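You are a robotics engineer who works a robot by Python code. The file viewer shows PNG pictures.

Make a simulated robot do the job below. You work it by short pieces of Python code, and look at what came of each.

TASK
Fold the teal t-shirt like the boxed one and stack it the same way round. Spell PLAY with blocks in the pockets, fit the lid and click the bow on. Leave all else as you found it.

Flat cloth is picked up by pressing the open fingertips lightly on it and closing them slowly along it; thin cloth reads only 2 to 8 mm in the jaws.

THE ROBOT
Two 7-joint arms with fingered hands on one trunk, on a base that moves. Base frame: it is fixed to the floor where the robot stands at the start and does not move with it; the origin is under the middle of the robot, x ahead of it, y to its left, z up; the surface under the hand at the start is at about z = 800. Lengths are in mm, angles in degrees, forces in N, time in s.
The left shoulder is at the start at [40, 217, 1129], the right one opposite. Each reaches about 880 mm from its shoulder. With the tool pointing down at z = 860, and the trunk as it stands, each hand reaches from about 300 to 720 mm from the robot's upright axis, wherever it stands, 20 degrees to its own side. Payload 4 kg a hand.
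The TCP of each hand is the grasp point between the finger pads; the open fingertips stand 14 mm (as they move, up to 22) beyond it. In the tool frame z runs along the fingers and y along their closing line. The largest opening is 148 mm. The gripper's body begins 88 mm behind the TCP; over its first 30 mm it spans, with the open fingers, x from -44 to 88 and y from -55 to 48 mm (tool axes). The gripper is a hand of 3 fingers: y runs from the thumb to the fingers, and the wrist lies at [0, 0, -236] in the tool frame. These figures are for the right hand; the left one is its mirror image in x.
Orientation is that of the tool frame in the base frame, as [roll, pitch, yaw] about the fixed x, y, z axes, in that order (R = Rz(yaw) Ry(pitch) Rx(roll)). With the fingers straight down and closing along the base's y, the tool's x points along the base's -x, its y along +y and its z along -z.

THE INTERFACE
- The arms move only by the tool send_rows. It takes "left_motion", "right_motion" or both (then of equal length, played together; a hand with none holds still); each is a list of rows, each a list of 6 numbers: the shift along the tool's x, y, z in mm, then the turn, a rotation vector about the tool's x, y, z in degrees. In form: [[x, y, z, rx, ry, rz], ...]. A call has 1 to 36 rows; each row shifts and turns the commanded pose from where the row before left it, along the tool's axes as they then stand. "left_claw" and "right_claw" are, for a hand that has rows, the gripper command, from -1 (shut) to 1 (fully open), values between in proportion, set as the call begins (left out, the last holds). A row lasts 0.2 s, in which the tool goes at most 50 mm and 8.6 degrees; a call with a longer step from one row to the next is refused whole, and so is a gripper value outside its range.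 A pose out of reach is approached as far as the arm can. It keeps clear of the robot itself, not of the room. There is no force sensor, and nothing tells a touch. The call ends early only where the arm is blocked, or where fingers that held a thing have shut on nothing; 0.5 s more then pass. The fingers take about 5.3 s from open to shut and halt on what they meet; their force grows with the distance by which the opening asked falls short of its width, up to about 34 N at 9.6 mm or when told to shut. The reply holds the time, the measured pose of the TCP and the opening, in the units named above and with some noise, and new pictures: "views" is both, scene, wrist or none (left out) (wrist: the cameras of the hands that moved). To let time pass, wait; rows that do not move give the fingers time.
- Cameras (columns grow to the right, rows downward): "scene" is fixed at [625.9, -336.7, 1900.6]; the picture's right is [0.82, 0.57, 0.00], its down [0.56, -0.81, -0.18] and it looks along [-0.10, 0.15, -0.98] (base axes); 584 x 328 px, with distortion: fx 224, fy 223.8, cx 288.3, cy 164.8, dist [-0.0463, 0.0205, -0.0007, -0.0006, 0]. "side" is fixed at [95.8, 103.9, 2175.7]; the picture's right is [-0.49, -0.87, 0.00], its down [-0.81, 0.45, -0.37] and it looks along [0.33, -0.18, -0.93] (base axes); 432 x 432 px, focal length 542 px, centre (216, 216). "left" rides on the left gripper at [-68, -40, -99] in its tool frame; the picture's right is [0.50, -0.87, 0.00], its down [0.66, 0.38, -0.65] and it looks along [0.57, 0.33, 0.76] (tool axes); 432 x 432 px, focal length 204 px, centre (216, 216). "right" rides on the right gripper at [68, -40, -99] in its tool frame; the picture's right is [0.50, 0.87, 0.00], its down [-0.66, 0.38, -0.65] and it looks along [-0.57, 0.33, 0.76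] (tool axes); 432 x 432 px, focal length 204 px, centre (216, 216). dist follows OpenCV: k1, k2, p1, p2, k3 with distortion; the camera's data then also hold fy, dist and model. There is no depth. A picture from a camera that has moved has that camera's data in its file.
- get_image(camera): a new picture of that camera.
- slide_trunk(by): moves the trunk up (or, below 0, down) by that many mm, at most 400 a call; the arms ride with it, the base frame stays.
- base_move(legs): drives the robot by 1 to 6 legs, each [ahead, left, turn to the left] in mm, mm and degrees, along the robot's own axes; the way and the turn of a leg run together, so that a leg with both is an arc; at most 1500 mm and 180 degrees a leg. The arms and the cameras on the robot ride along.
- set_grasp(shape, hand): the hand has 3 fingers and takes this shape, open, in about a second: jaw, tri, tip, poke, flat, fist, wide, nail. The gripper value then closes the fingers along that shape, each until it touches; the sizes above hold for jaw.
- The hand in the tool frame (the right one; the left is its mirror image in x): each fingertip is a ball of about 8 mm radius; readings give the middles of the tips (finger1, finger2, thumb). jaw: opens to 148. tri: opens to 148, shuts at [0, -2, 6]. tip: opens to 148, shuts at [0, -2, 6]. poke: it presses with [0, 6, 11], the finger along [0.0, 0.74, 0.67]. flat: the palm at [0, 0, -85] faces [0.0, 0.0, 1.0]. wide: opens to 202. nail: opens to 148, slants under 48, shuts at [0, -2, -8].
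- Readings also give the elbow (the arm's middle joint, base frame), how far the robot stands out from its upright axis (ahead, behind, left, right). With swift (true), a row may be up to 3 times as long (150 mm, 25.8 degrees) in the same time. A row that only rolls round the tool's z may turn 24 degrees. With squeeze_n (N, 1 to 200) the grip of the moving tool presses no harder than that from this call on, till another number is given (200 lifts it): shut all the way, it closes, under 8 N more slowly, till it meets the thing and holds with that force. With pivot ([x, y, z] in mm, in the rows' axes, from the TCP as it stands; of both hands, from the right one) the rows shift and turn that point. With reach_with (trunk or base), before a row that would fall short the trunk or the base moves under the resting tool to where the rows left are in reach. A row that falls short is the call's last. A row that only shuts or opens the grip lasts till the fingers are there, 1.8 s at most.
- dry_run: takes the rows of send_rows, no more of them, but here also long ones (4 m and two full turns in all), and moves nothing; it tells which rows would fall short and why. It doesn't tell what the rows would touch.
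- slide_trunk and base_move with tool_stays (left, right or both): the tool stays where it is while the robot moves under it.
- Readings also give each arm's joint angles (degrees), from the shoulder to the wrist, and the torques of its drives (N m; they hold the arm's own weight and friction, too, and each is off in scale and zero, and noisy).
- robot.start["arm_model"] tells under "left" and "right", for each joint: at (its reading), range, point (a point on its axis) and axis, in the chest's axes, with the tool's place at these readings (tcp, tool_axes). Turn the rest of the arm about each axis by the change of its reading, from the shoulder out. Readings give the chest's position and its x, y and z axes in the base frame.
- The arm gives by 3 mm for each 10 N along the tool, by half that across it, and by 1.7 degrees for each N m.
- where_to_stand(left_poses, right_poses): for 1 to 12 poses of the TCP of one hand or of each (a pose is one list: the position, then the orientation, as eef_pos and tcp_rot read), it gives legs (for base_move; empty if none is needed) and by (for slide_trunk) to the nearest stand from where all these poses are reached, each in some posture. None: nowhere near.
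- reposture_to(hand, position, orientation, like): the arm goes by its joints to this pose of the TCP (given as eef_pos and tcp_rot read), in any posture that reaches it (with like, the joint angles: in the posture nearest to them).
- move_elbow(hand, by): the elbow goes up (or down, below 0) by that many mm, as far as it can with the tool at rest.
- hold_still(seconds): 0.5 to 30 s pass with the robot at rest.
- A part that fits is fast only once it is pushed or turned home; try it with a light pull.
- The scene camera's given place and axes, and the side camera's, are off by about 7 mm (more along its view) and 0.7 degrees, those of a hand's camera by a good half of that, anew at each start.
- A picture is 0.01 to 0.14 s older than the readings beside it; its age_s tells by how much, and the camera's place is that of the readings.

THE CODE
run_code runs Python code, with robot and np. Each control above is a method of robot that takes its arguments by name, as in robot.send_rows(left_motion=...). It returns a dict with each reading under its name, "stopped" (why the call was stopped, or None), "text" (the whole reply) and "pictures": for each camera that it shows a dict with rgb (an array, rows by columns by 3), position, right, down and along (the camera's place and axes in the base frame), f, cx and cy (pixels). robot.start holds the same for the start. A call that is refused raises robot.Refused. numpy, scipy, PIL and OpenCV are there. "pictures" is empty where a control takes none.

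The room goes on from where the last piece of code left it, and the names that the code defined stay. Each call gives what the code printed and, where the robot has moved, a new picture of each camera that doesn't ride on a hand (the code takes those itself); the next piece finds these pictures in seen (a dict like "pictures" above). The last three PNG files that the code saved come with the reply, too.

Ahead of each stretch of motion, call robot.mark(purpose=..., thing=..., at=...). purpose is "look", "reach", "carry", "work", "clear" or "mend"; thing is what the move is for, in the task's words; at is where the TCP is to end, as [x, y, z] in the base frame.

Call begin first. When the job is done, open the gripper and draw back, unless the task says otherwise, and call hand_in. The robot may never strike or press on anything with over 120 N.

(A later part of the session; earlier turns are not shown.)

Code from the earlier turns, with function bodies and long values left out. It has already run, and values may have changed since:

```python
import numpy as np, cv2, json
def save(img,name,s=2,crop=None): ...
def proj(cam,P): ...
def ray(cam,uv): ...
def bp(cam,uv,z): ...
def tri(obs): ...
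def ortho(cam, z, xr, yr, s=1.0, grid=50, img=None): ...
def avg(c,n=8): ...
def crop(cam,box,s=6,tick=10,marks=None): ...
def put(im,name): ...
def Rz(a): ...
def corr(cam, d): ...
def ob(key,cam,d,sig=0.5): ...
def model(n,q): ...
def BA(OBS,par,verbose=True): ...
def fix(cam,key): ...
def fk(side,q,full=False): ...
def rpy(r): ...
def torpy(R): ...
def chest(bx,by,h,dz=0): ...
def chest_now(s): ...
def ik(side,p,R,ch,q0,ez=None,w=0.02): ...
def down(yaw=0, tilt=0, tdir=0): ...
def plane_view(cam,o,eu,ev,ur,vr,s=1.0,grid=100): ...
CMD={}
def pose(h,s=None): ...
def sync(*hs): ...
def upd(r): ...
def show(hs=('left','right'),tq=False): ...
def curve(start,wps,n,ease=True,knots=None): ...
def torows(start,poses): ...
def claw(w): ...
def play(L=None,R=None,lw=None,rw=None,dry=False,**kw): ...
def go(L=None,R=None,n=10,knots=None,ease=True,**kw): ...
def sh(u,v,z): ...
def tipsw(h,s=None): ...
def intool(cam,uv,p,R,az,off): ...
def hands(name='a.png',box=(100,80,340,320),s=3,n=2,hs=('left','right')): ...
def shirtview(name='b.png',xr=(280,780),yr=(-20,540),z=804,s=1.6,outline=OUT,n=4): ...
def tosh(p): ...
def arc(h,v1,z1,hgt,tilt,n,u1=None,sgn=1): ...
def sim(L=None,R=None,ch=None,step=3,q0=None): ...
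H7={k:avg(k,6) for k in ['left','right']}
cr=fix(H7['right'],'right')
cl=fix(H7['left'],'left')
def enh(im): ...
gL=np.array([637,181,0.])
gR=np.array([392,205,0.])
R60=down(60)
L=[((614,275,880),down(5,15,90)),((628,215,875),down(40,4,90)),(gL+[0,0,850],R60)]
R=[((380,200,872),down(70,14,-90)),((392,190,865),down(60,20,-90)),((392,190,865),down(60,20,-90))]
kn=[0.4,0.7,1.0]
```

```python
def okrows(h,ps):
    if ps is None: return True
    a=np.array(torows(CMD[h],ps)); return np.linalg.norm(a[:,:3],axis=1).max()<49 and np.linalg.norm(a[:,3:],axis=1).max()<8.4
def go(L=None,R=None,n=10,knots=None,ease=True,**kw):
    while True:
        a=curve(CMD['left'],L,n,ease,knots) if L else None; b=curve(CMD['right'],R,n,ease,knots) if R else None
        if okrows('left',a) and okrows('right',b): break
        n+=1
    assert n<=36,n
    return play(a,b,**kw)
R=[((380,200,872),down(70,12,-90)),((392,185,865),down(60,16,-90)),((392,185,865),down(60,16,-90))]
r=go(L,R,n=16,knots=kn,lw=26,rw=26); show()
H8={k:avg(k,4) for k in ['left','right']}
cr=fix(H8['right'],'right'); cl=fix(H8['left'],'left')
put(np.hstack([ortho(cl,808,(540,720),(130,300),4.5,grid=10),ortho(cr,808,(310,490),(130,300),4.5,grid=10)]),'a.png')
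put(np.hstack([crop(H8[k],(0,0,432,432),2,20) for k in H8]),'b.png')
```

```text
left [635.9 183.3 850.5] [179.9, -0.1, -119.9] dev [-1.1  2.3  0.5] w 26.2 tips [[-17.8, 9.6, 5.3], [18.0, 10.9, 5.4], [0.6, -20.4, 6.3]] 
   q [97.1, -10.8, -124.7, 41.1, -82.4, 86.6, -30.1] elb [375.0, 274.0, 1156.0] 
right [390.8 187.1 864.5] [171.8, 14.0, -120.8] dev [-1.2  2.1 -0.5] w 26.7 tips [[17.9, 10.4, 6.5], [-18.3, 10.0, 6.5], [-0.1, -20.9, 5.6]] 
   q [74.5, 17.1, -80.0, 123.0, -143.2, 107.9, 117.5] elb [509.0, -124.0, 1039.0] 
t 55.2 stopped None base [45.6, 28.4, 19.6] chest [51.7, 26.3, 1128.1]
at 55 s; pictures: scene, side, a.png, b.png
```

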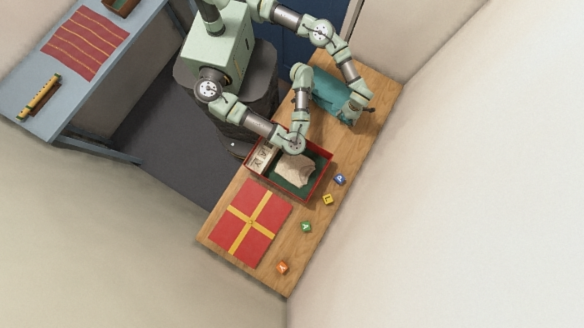

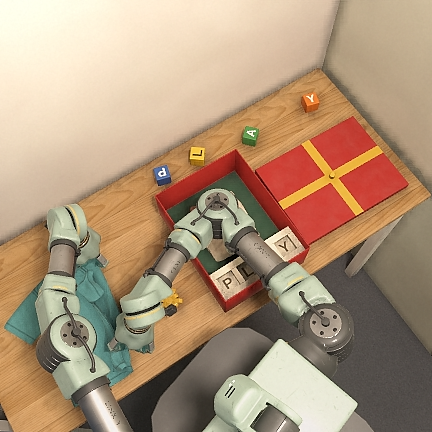

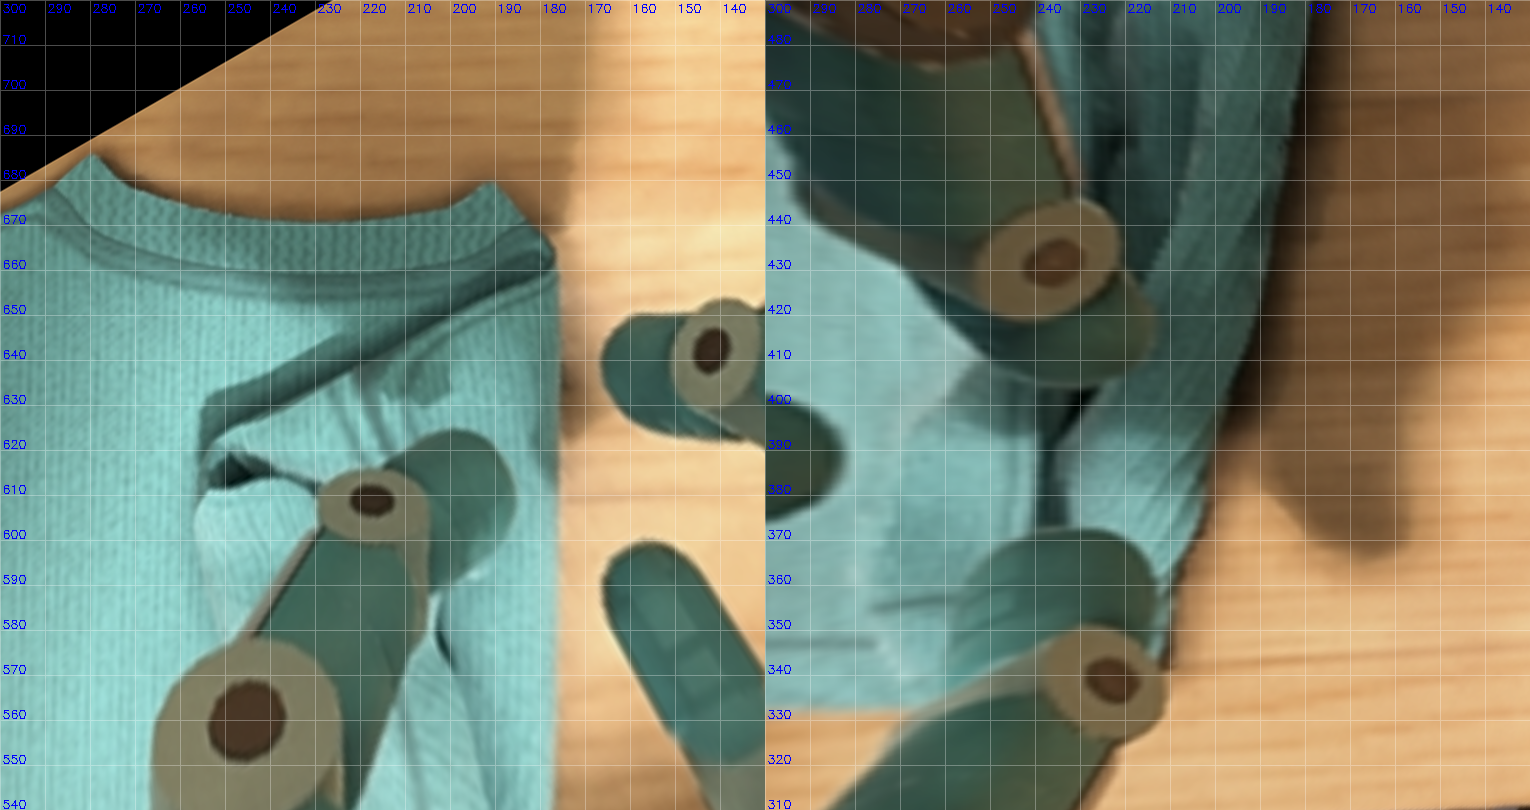

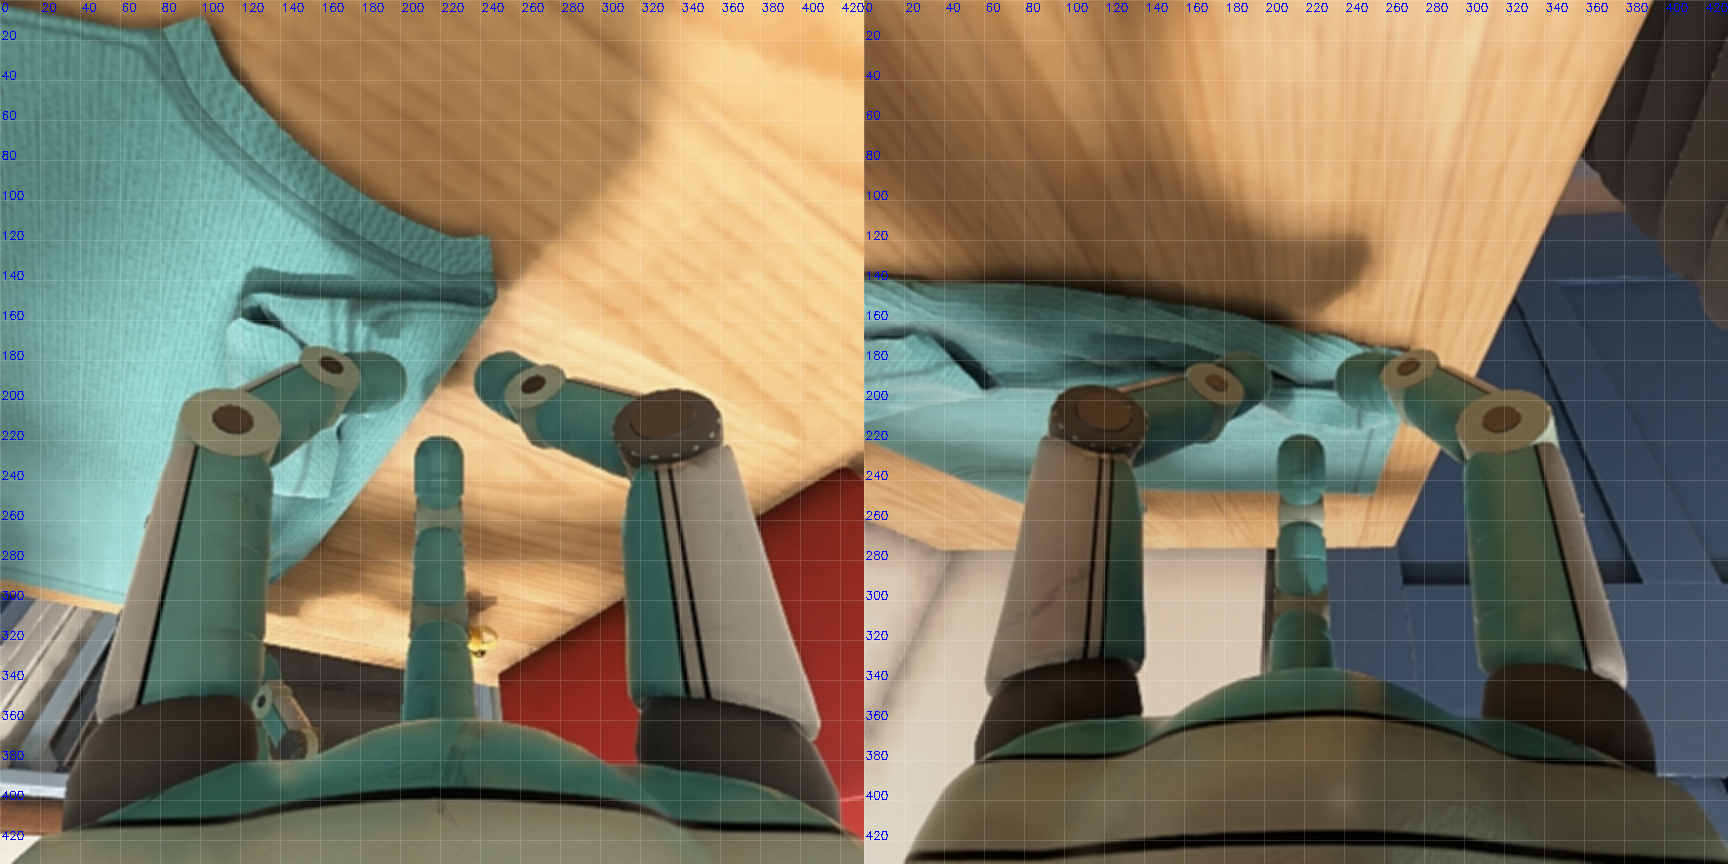

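```python
RLg=down(60,3,-90)
r=go([((639,180,825),RLg),((639,180,816),RLg)],None,n=7); show(('left',))
robot.mark(purpose='work',thing='teal t-shirt, pinch the folded edge at the shoulder',at=[639.,180.,816.])
r=go([((639,181,816),RLg)],None,n=7,lw=0,squeeze_n=12,ease=False); show(('left',))
H9=hands(hs=('left',),s=4)
```

```text
left [637.9 182.3 817.1] [178.6, 2.5, -119.9] dev [-1.1  2.3  1.1] w 26.3 tips [[-17.8, 9.6, 5.3], [18.0, 10.9, 5.4], [0.6, -20.4, 6.3]] 
   q [92.6, -13.2, -124.3, 36.7, -87.6, 86.9, -29.7] elb [377.0, 258.0, 1127.0] 
t 57.1 stopped None base [45.6, 28.4, 19.6] chest [51.4, 25.9, 1126.9]
left [637.8 183.5 817.9] [178.6, 2.6, -120.0] dev [-1.2  2.5  1.9] w 0.0 tips [[-11.3, 7.3, 5.8], [5.8, 4.0, 6.7], [0.7, -4.8, 5.1]] 
   q [92.8, -13.0, -124.3, 37.0, -87.7, 86.8, -29.6] elb [377.0, 260.0, 1128.0] 
t 60.5 stopped None base [45.6, 28.4, 19.6] chest [51.3, 25.9, 1126.9]
at 60 s; pictures: scene, side, a.png
```

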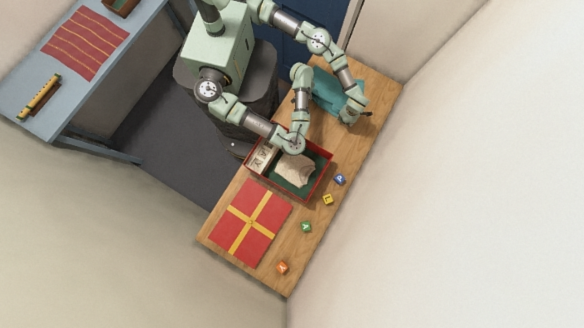

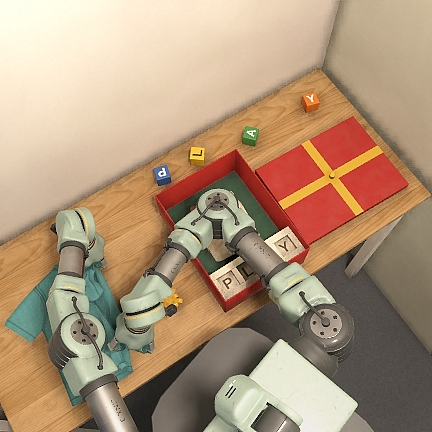

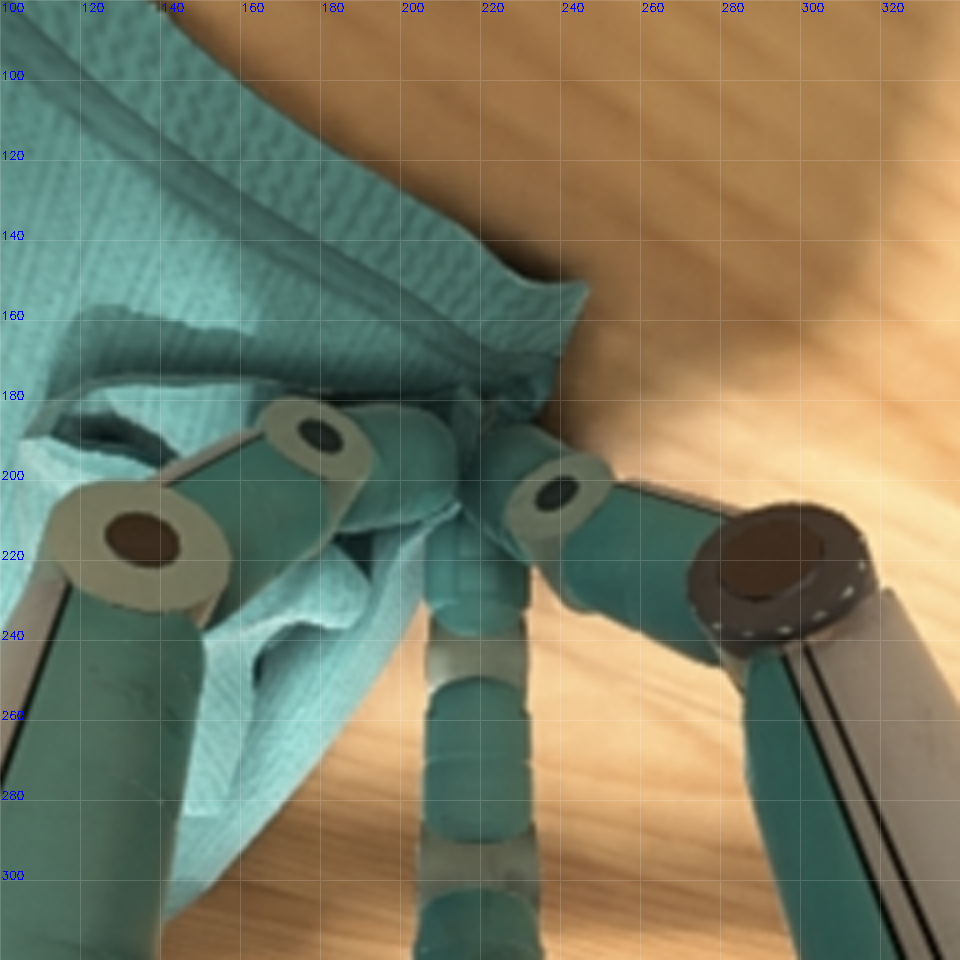

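```python
RRg=down(46,3,-104)
robot.mark(purpose='reach',thing='teal t-shirt, folded edge near the hem',at=[400.,198.,816.])
L=[((637,180,832),down(60,16,90)),((636,180,838),down(60,26,90)),((636,180,838),down(60,26,90))]
R=[((396,190,855),down(54,12,-95)),((401,196,835),RRg),((401,196,824),RRg)]
r=go(L,R,n=12,knots=[0.4,0.75,1],rw=19); show()
H9=hands(box=(40,60,400,340),s=2)
```

```text
left [633.9 182.7 838.1] [-166.2, -22.2, -122.9] dev [-2.1  2.7  0.1] w 0.0 tips [[-11.3, 7.3, 5.8], [5.8, 4.0, 6.7], [0.0, -5.5, 7.3]] 
   q [88.7, 1.5, -108.3, 41.8, -74.7, 82.4, -42.1] elb [362.0, 347.0, 1110.0] 
right [399.9 198.1 823.5] [178.3, 2.6, -134.1] dev [-1.1  2.1 -0.5] w 19.2 tips [[14.6, 8.8, 4.5], [-15.7, 8.5, 6.5], [0.2, -18.1, 5.7]] 
   q [75.2, 9.0, -85.7, 109.4, -143.8, 115.5, 124.0] elb [499.0, -73.0, 1037.0] 
t 64.0 stopped None base [45.6, 28.4, 19.6] chest [51.6, 26.9, 1126.9]
at 64 s; pictures: scene, side, a.png
```

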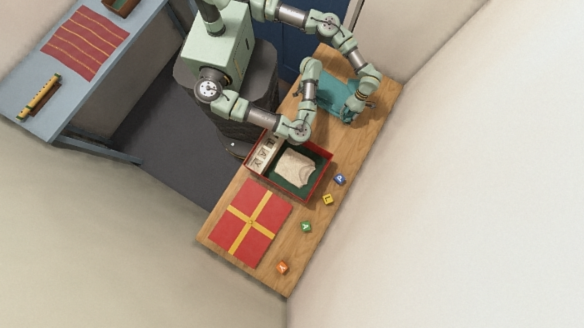

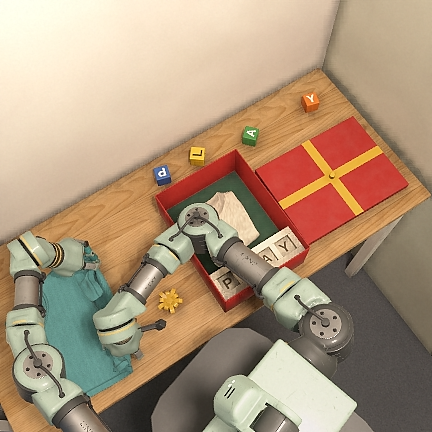

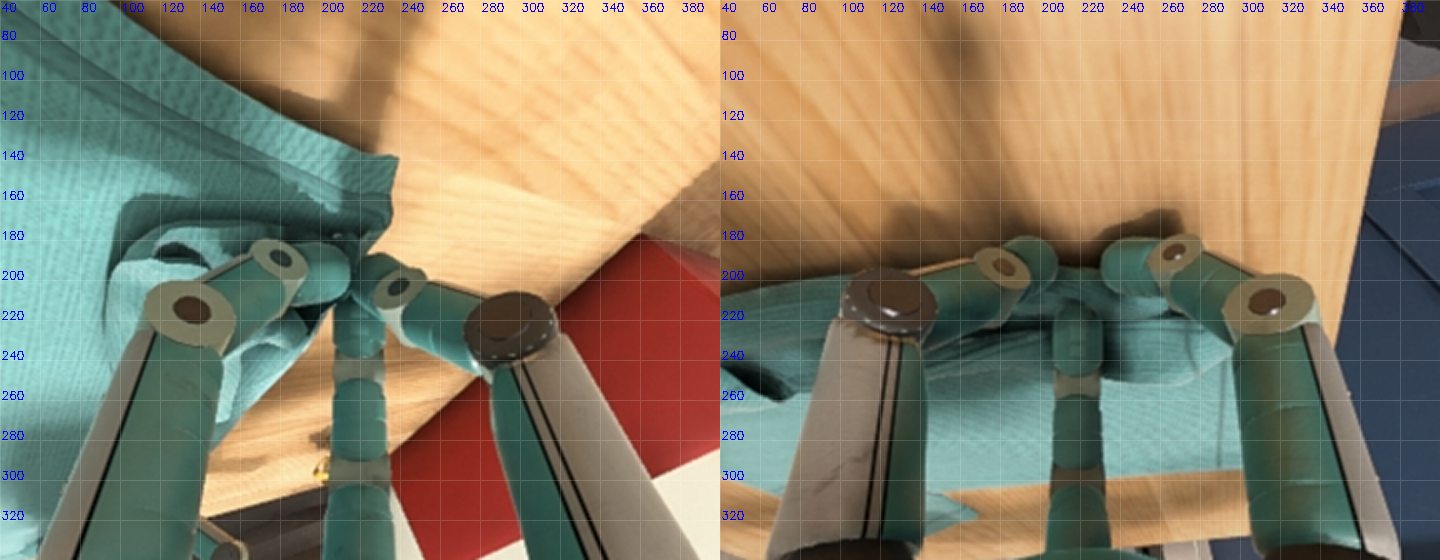

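```python
cr=fix(H9['right'],'right'); print(bp(cr,(218,194),805),bp(cr,(245,220),812),tipsw('right'))
r=go(None,[((401,197,816),RRg)],n=3); show(('right',))
robot.mark(purpose='work',thing='teal t-shirt, pinch the folded edge near the hem',at=[401.,198.,816.])
r=go(None,[((401,198,816),RRg)],n=6,rw=0,squeeze_n=12,ease=False); show(('right',))
H9=hands(hs=('right',),s=4)
```

```text
[399.87916959 198.49606445 805.        ] [384.57317918 222.12885445 812.        ] [[383.47128921 193.97841407 818.6051056 ]
 [404.7718656  215.61326354 817.97365166]
 [412.82870569 185.68681783 817.26289511]]
right [399.6 199.4 817.2] [178.4, 2.7, -134.1] dev [-1.4  2.4  1.2] w 19.5 tips [[14.6, 8.8, 4.5], [-14.5, 8.4, 4.6], [0.2, -18.1, 5.7]] 
   q [74.7, 8.8, -86.2, 108.9, -144.5, 115.0, 124.1] elb [498.0, -72.0, 1033.0] 
t 65.2 stopped None base [45.6, 28.4, 19.6] chest [51.4, 26.8, 1126.9]
right [399.8 199.5 817.6] [178.6, 2.5, -134.1] dev [-1.2  1.5  1.6] w 0.0 tips [[5.2, 3.7, 7.4], [-7.8, 2.3, 3.3], [0.0, -4.1, 7.0]] 
   q [74.8, 8.6, -86.3, 108.6, -144.3, 115.2, 124.0] elb [498.0, -71.0, 1034.0] 
t 67.7 stopped None base [45.6, 28.4, 19.6] chest [51.1, 26.6, 1126.9]
at 68 s; pictures: scene, side, a.png
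```

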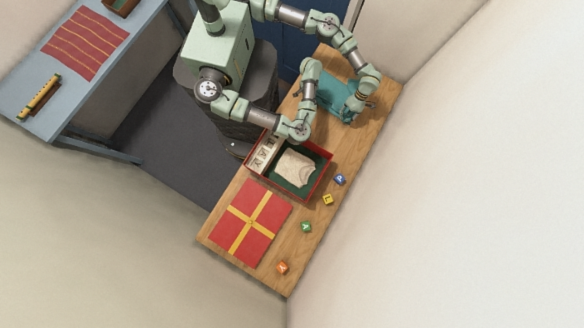

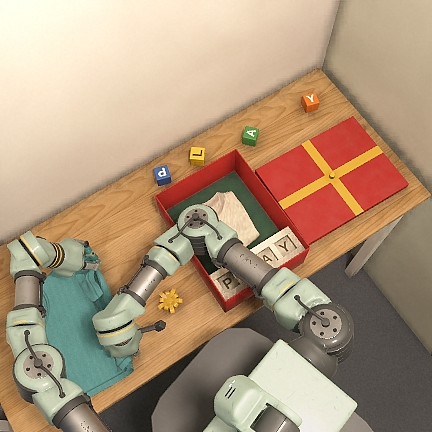

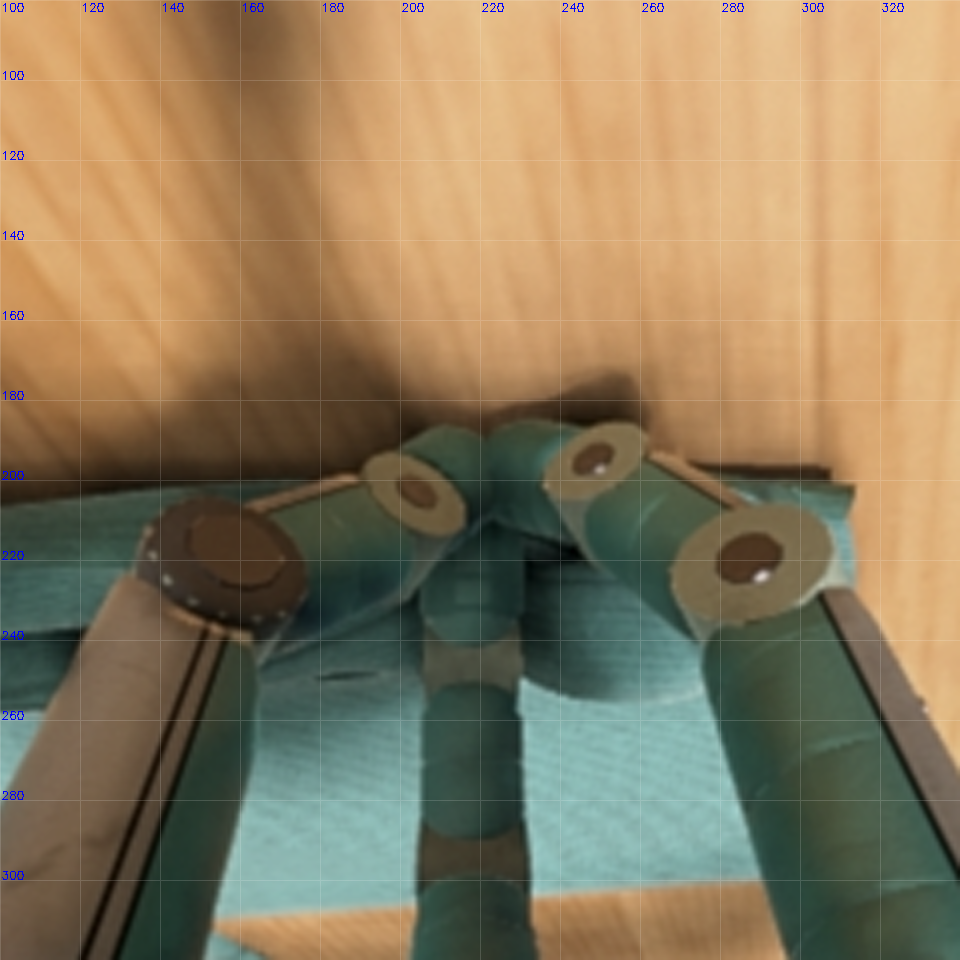

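```python
robot.mark(purpose='work',thing='teal t-shirt, roll the middle panel over',at=[401.,195.,840.])
r=go(None,[((401,194,840),down(46))],n=5); show(('right',))
H9=hands(hs=('right',),s=3,box=(40,80,400,340))
```

```text
right [399.9 196.1 839.8] [179.8, 0.0, -134.1] dev [-1.1  2.1 -0.2] w 0.0 tips [[5.7, 4.6, 8.1], [-6.7, 4.1, 3.3], [0.0, -4.1, 7.0]] 
   q [78.0, 7.8, -85.5, 107.6, -140.8, 118.3, 122.5] elb [501.0, -64.0, 1054.0] 
t 69.2 stopped None base [45.6, 28.4, 19.6] chest [51.6, 26.9, 1126.9]
at 71 s; pictures: scene, side, a.png
```

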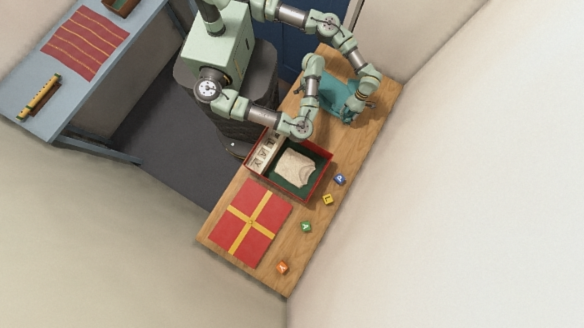

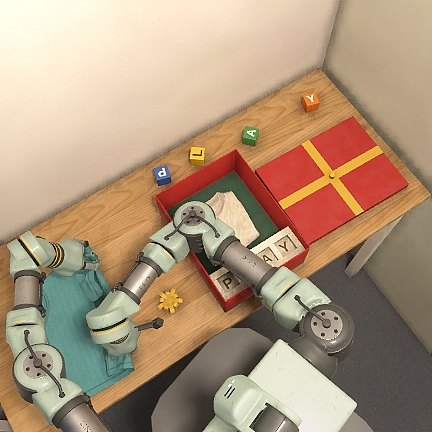

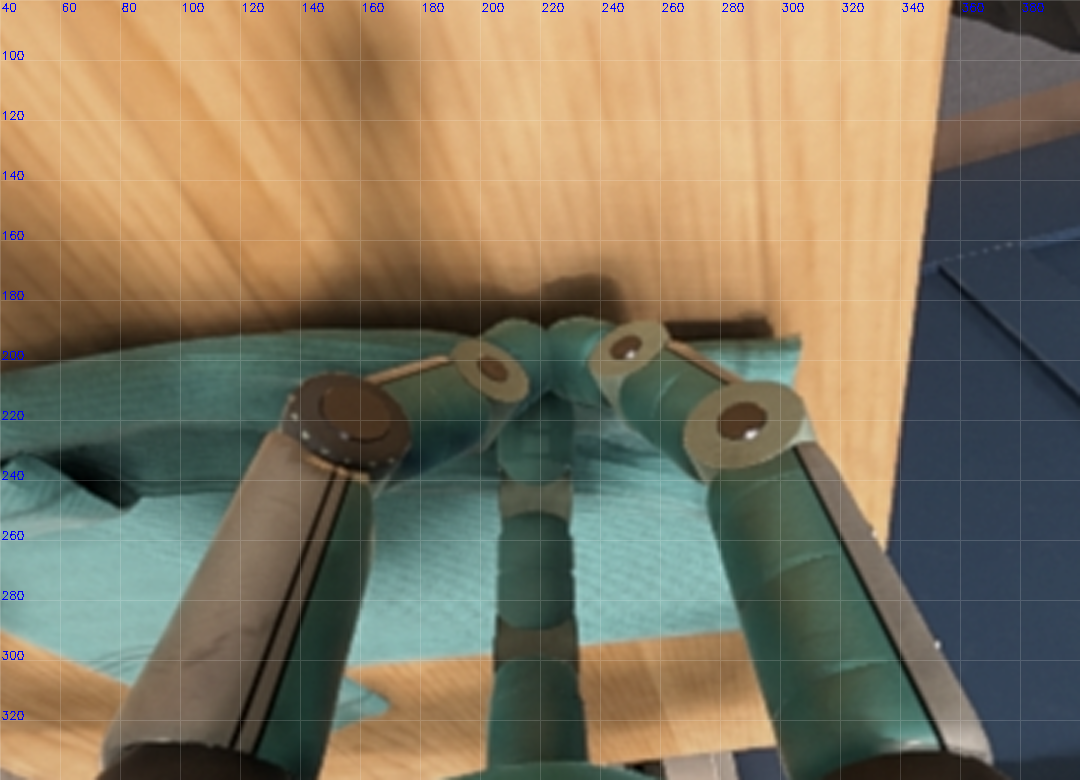

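```python
robot.mark(purpose='work',thing='teal t-shirt, roll the middle panel over',at=[636.,115.,915.])
L=[((636,160,882),down(60,26,90)),((636,115,915),down(60,26,90))]
R=[((401,176,874),down(52)),((401,134,898),down(58))]
r=go(L,R,n=12,knots=[0.5,1]); show()
H9=hands(box=(0,0,432,432),s=2)
V=shirtview(outline=None)
```

```text
left [634.1 116.9 915.5] [-166.2, -22.2, -122.8] dev [-1.9  1.9  0.5] w 0.0 tips [[-11.3, 7.3, 5.8], [5.8, 4.0, 6.7], [0.0, -5.5, 7.3]] 
   q [96.2, -3.1, -106.4, 45.3, -74.3, 85.1, -33.4] elb [368.0, 318.0, 1158.0] 
right [399.8 135.5 897.8] [-179.7, -0.2, -122.1] dev [-1.2  1.5 -0.2] w 0.0 tips [[5.7, 4.6, 8.1], [-6.7, 4.1, 3.3], [0.0, -4.1, 7.0]] 
   q [85.1, 15.8, -82.7, 119.5, -133.0, 121.1, 113.4] elb [518.0, -113.0, 1101.0] 
t 74.3 stopped None base [45.6, 28.4, 19.6] chest [51.7, 26.4, 1126.9]
at 74 s; pictures: scene, side, a.png, b.png
```

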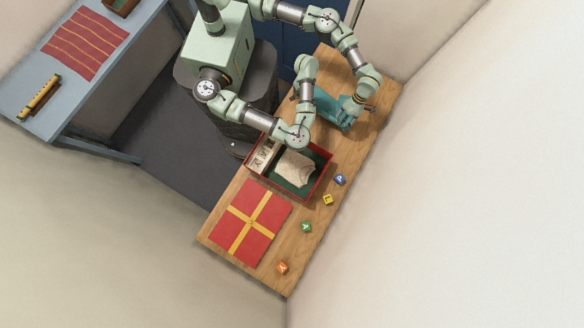

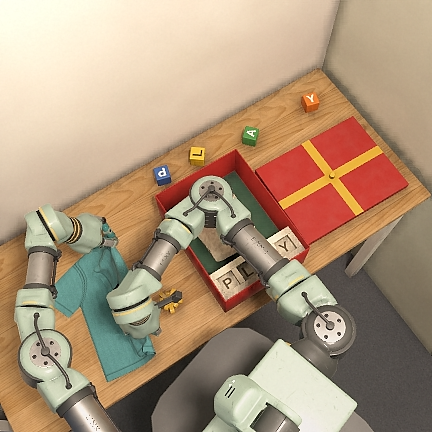

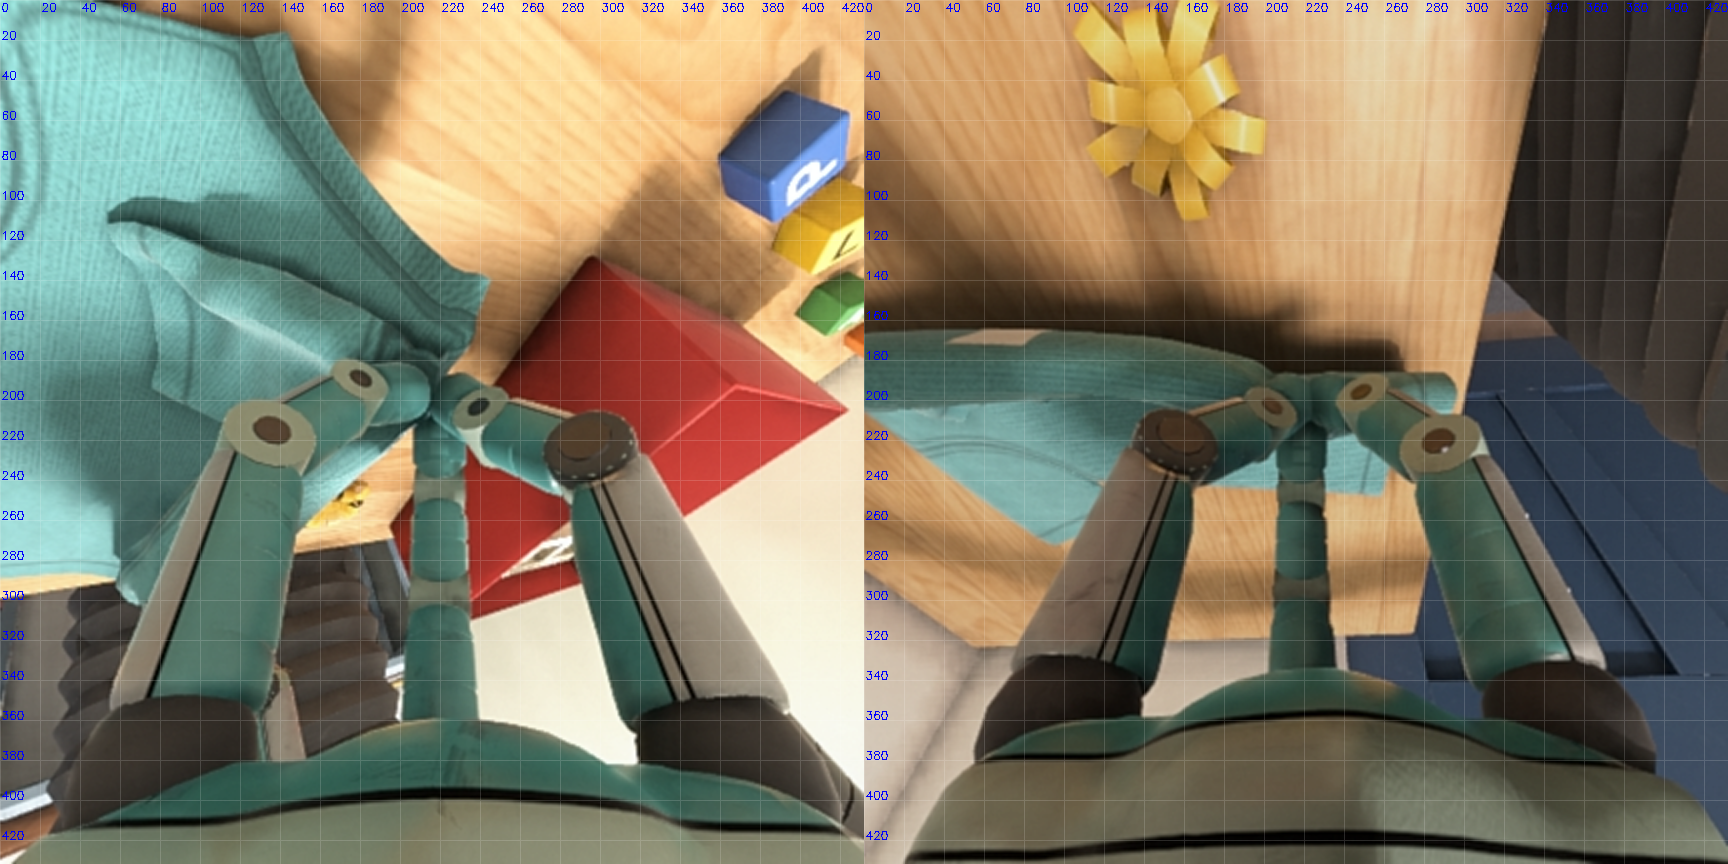

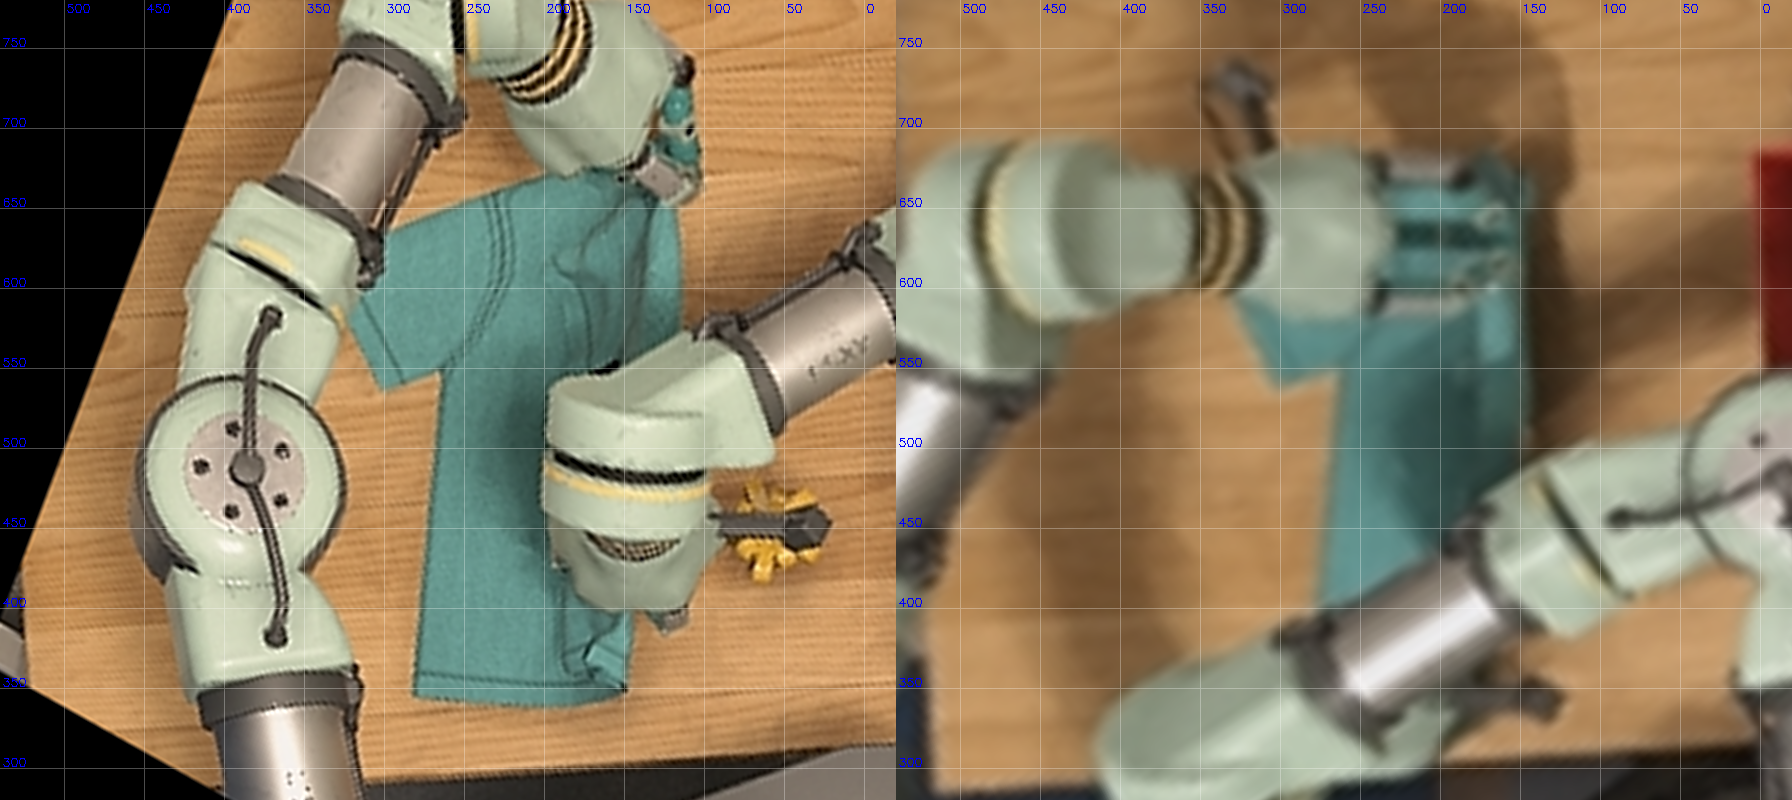

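```python
L=[((634,102,945),down(60,26,90))]
R=[((399,106,930),down(60))]
r=go(L,R,n=8); show()
H9=hands(box=(0,0,432,432),s=2)
V=shirtview(outline=None)
```

```text
left [632.4 103.6 944.9] [-166.2, -22.2, -122.9] dev [-1.6  1.6 -0.1] w 0.0 tips [[-11.3, 7.3, 5.8], [5.8, 4.0, 6.7], [0.0, -5.5, 7.3]] 
   q [99.0, -4.2, -105.7, 45.5, -73.9, 87.1, -32.2] elb [368.0, 310.0, 1176.0] 
right [397.8 107.6 930.1] [-180.0, -0.2, -120.1] dev [-1.2  1.6  0.1] w 0.0 tips [[5.7, 4.6, 8.1], [-6.7, 4.1, 3.3], [0.0, -4.1, 7.0]] 
   q [88.3, 19.6, -79.6, 124.1, -128.7, 123.2, 111.6] elb [522.0, -137.1, 1123.0] 
t 76.6 stopped None base [45.6, 28.4, 19.6] chest [51.8, 26.2, 1126.9]
at 77 s; pictures: scene, side, a.png, b.png
```

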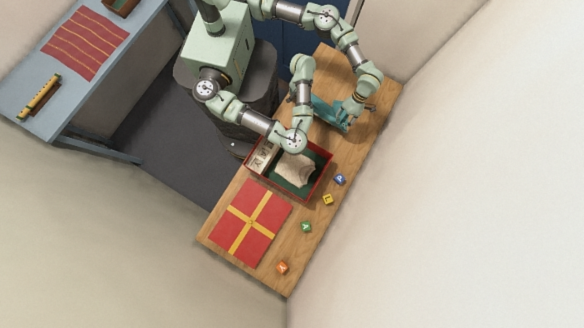

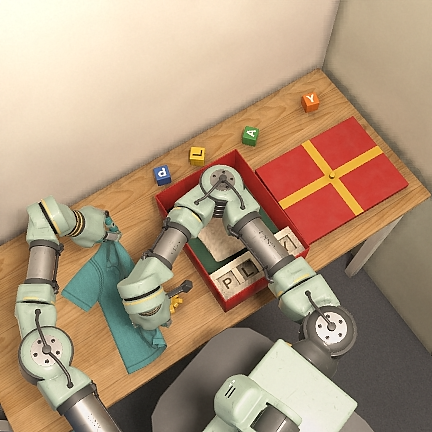

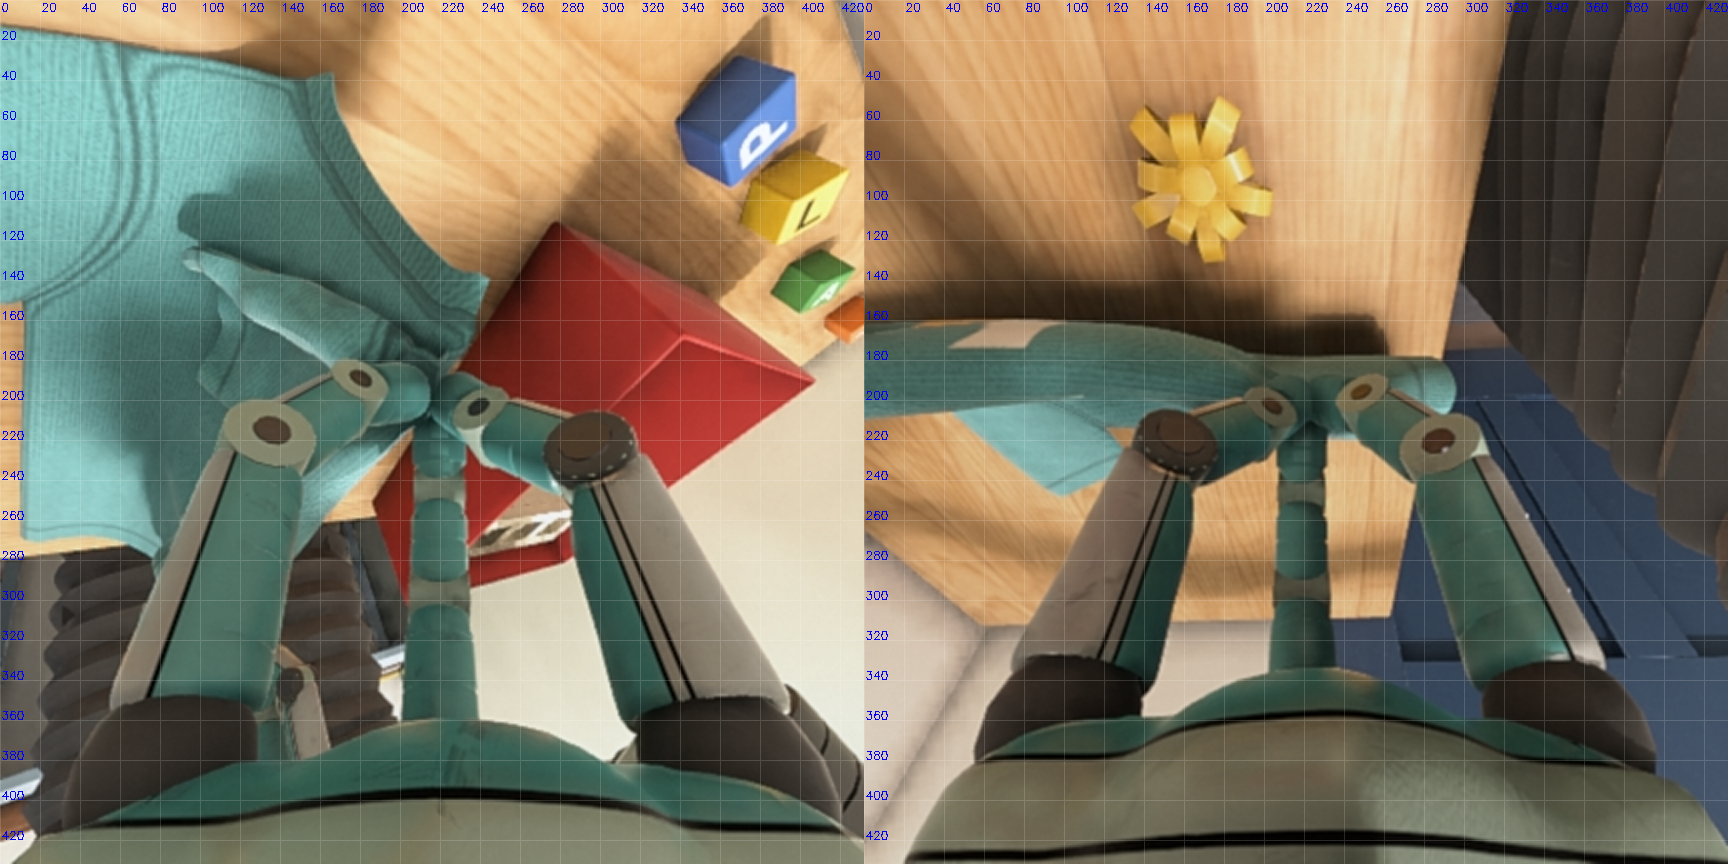

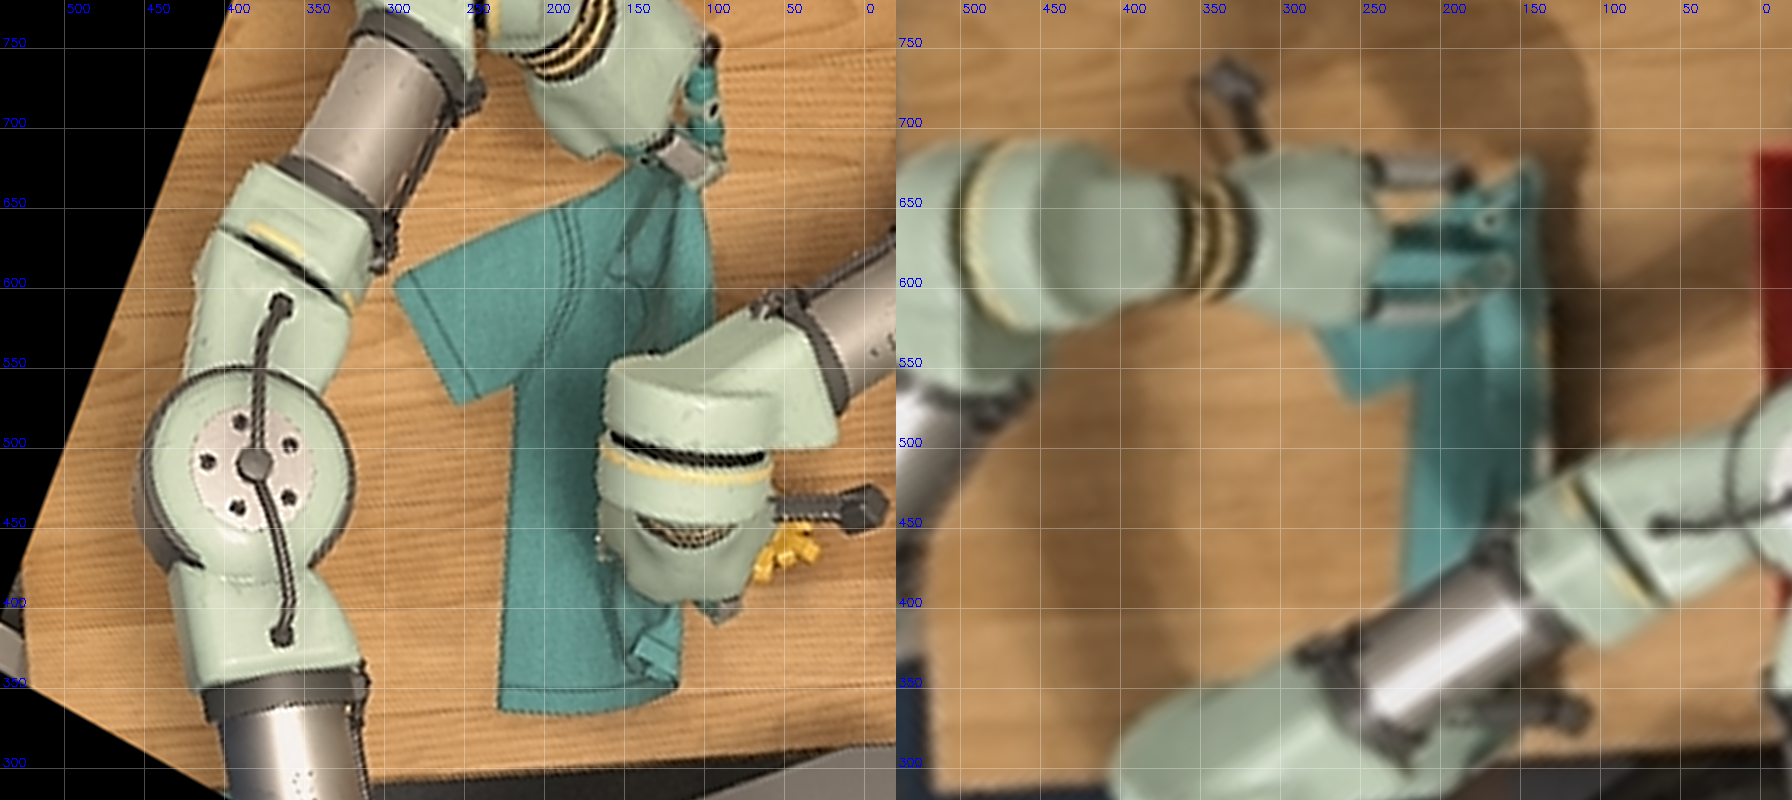

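```python
put(np.hstack([crop(V['side'],(120,310,190,385),9),crop(H9['left'],(20,235,110,310),9)]),'c.png')
L=[((636,165,945),down(60,26,92)),((640,235,922),down(60,27,100)),((641,280,872),down(60,28,108)),((641,301,831),down(60,28,112))]
R=[((401,175,930),down(60)),((403,240,908),down(60)),((405,282,866),down(60)),((405,301,827),down(60))]
kn=[0.24,0.52,0.79,1]
La=curve(CMD['left'],L,22,knots=kn); Ra=curve(CMD['right'],R,22,knots=kn)
sim(La,Ra,step=5); play(La,Ra,dry=True);
```

```text
4 left [635. 148. 945.] [  98.   -1. -107.   43.  -74.   90.  -38.] 0.0 elb [ 365.  331. 1172.] wr [ 633.  251. 1157.]
4 right [400. 158. 930.] [  89.   13.  -81.  114. -130.  122.  109.] 0.0 elb [ 516.  -93. 1124.] wr [ 400.  158. 1166.]
9 left [639. 218. 931.] [  97.    6. -107.   45.  -74.   87.  -43.] 0.0 elb [ 352.  377. 1163.] wr [ 625.  322. 1142.]
9 right [402. 224. 916.] [  88.    4.  -83.  101. -131.  119.  106.] 0.0 elb [ 500.  -36. 1120.] wr [ 402.  224. 1152.]
14 left [641. 271. 885.] [  92.   13. -106.   47.  -75.   80.  -46.] 0.0 elb [ 336.  414. 1134.] wr [ 610.  377. 1093.]
14 right [405. 274. 877.] [  85.   -4.  -86.   89. -133.  115.  104.] 0.0 elb [ 480.    5. 1097.] wr [ 405.  274. 1113.]
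19 left [641. 297. 842.] [  88.   15. -105.   47.  -75.   75.  -48.] 0.0 elb [ 329.  426. 1107.] wr [ 601.  400. 1050.]
19 right [405. 297. 838.] [  81.   -7.  -89.   82. -135.  111.  102.] 0.0 elb [ 466.   24. 1072.] wr [ 405.  297. 1074.]
21 left [641. 301. 831.] [  87.   15. -105.   47.  -75.   74.  -49.] 0.0 elb [ 328.  427. 1100.] wr [ 600.  404. 1039.]
21 right [405. 301. 827.] [  80.   -8.  -89.   81. -136.  110.  102.] 0.0 elb [ 463.   28. 1065.] wr [ 405.  301. 1063.]
DRY every row is in reach
left fingertips at the last pose, as now bent (base frame): [[640.0, 313.0, 820.0], [634.0, 297.0, 825.0], [645.0, 298.0, 827.0]]
right fingertips at the last pose, as now bent (base frame): [[397.0, 301.0, 819.0], [404.0, 311.0, 823.0], [407.0, 301.0, 820.0]]
at 77 s; pictures: scene, side, c.png
```

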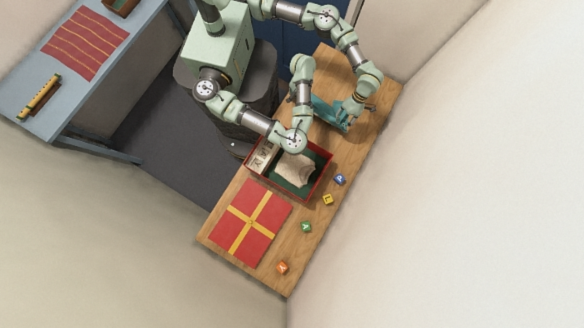

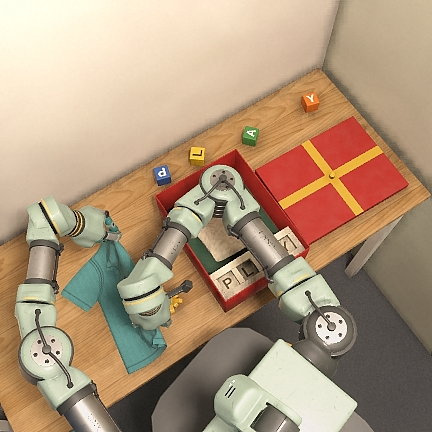

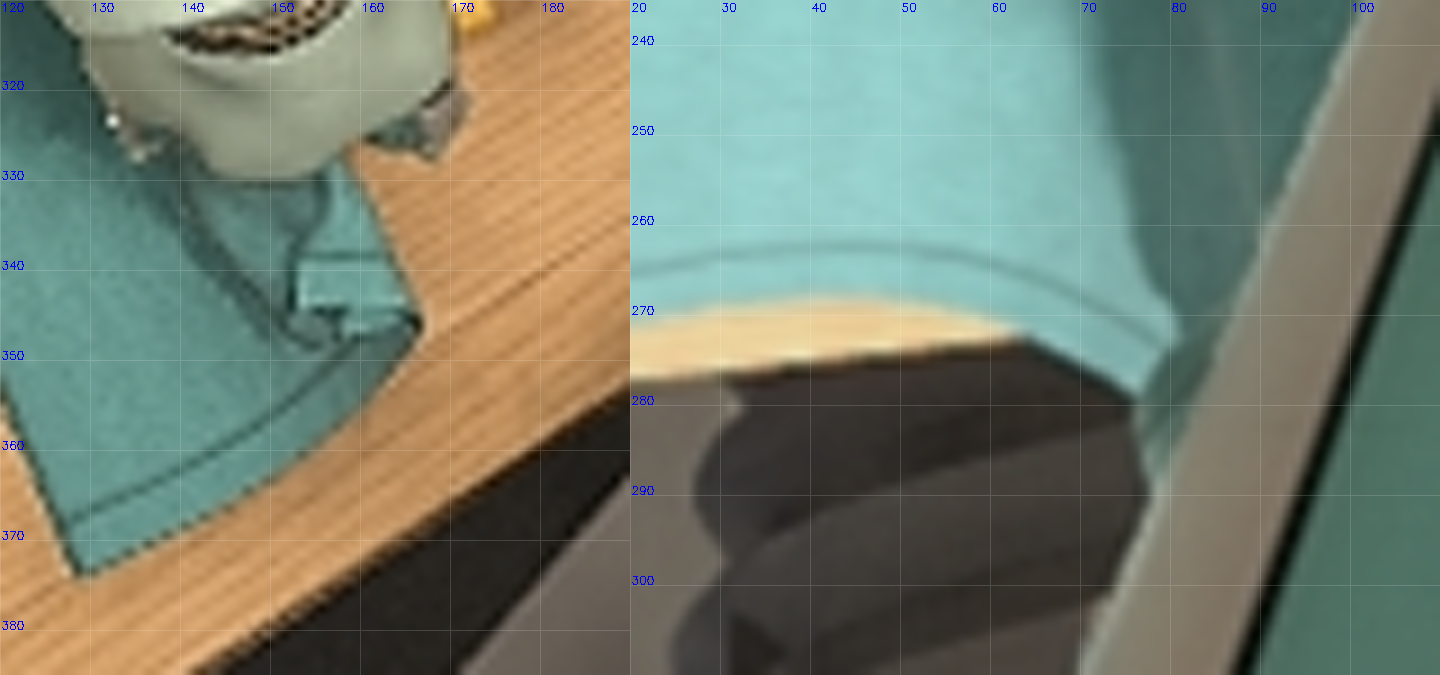

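```python
robot.mark(purpose='work',thing='teal t-shirt, roll the middle panel over',at=[641.,301.,831.])
r=play(La[:14],Ra[:14]); show()
H9=hands(box=(0,0,432,432),s=2)
V=shirtview(outline=None)
```

```text
left [638.8 265.9 895.8] [-160.2, -19.3, -123.5] dev [-2.   3.  -0.3] w 0.0 tips [[-11.3, 7.3, 5.8], [5.8, 4.0, 6.7], [0.0, -5.5, 7.3]] 
   q [93.9, 13.1, -105.5, 49.9, -75.7, 81.4, -44.3] elb [334.0, 415.0, 1145.0] 
right [403.  268.1 886.1] [-179.9, -0.2, -120.1] dev [-1.4  2.  -0.3] w 0.0 tips [[5.7, 4.6, 8.1], [-6.7, 4.1, 3.3], [0.0, -4.1, 7.0]] 
   q [86.4, -2.7, -86.1, 91.7, -132.2, 115.7, 105.3] elb [482.0, -0.0, 1107.0] 
t 81.0 stopped None base [45.6, 28.4, 19.6] chest [51.5, 27.8, 1126.9]
at 81 s; pictures: scene, side, a.png, b.png
```

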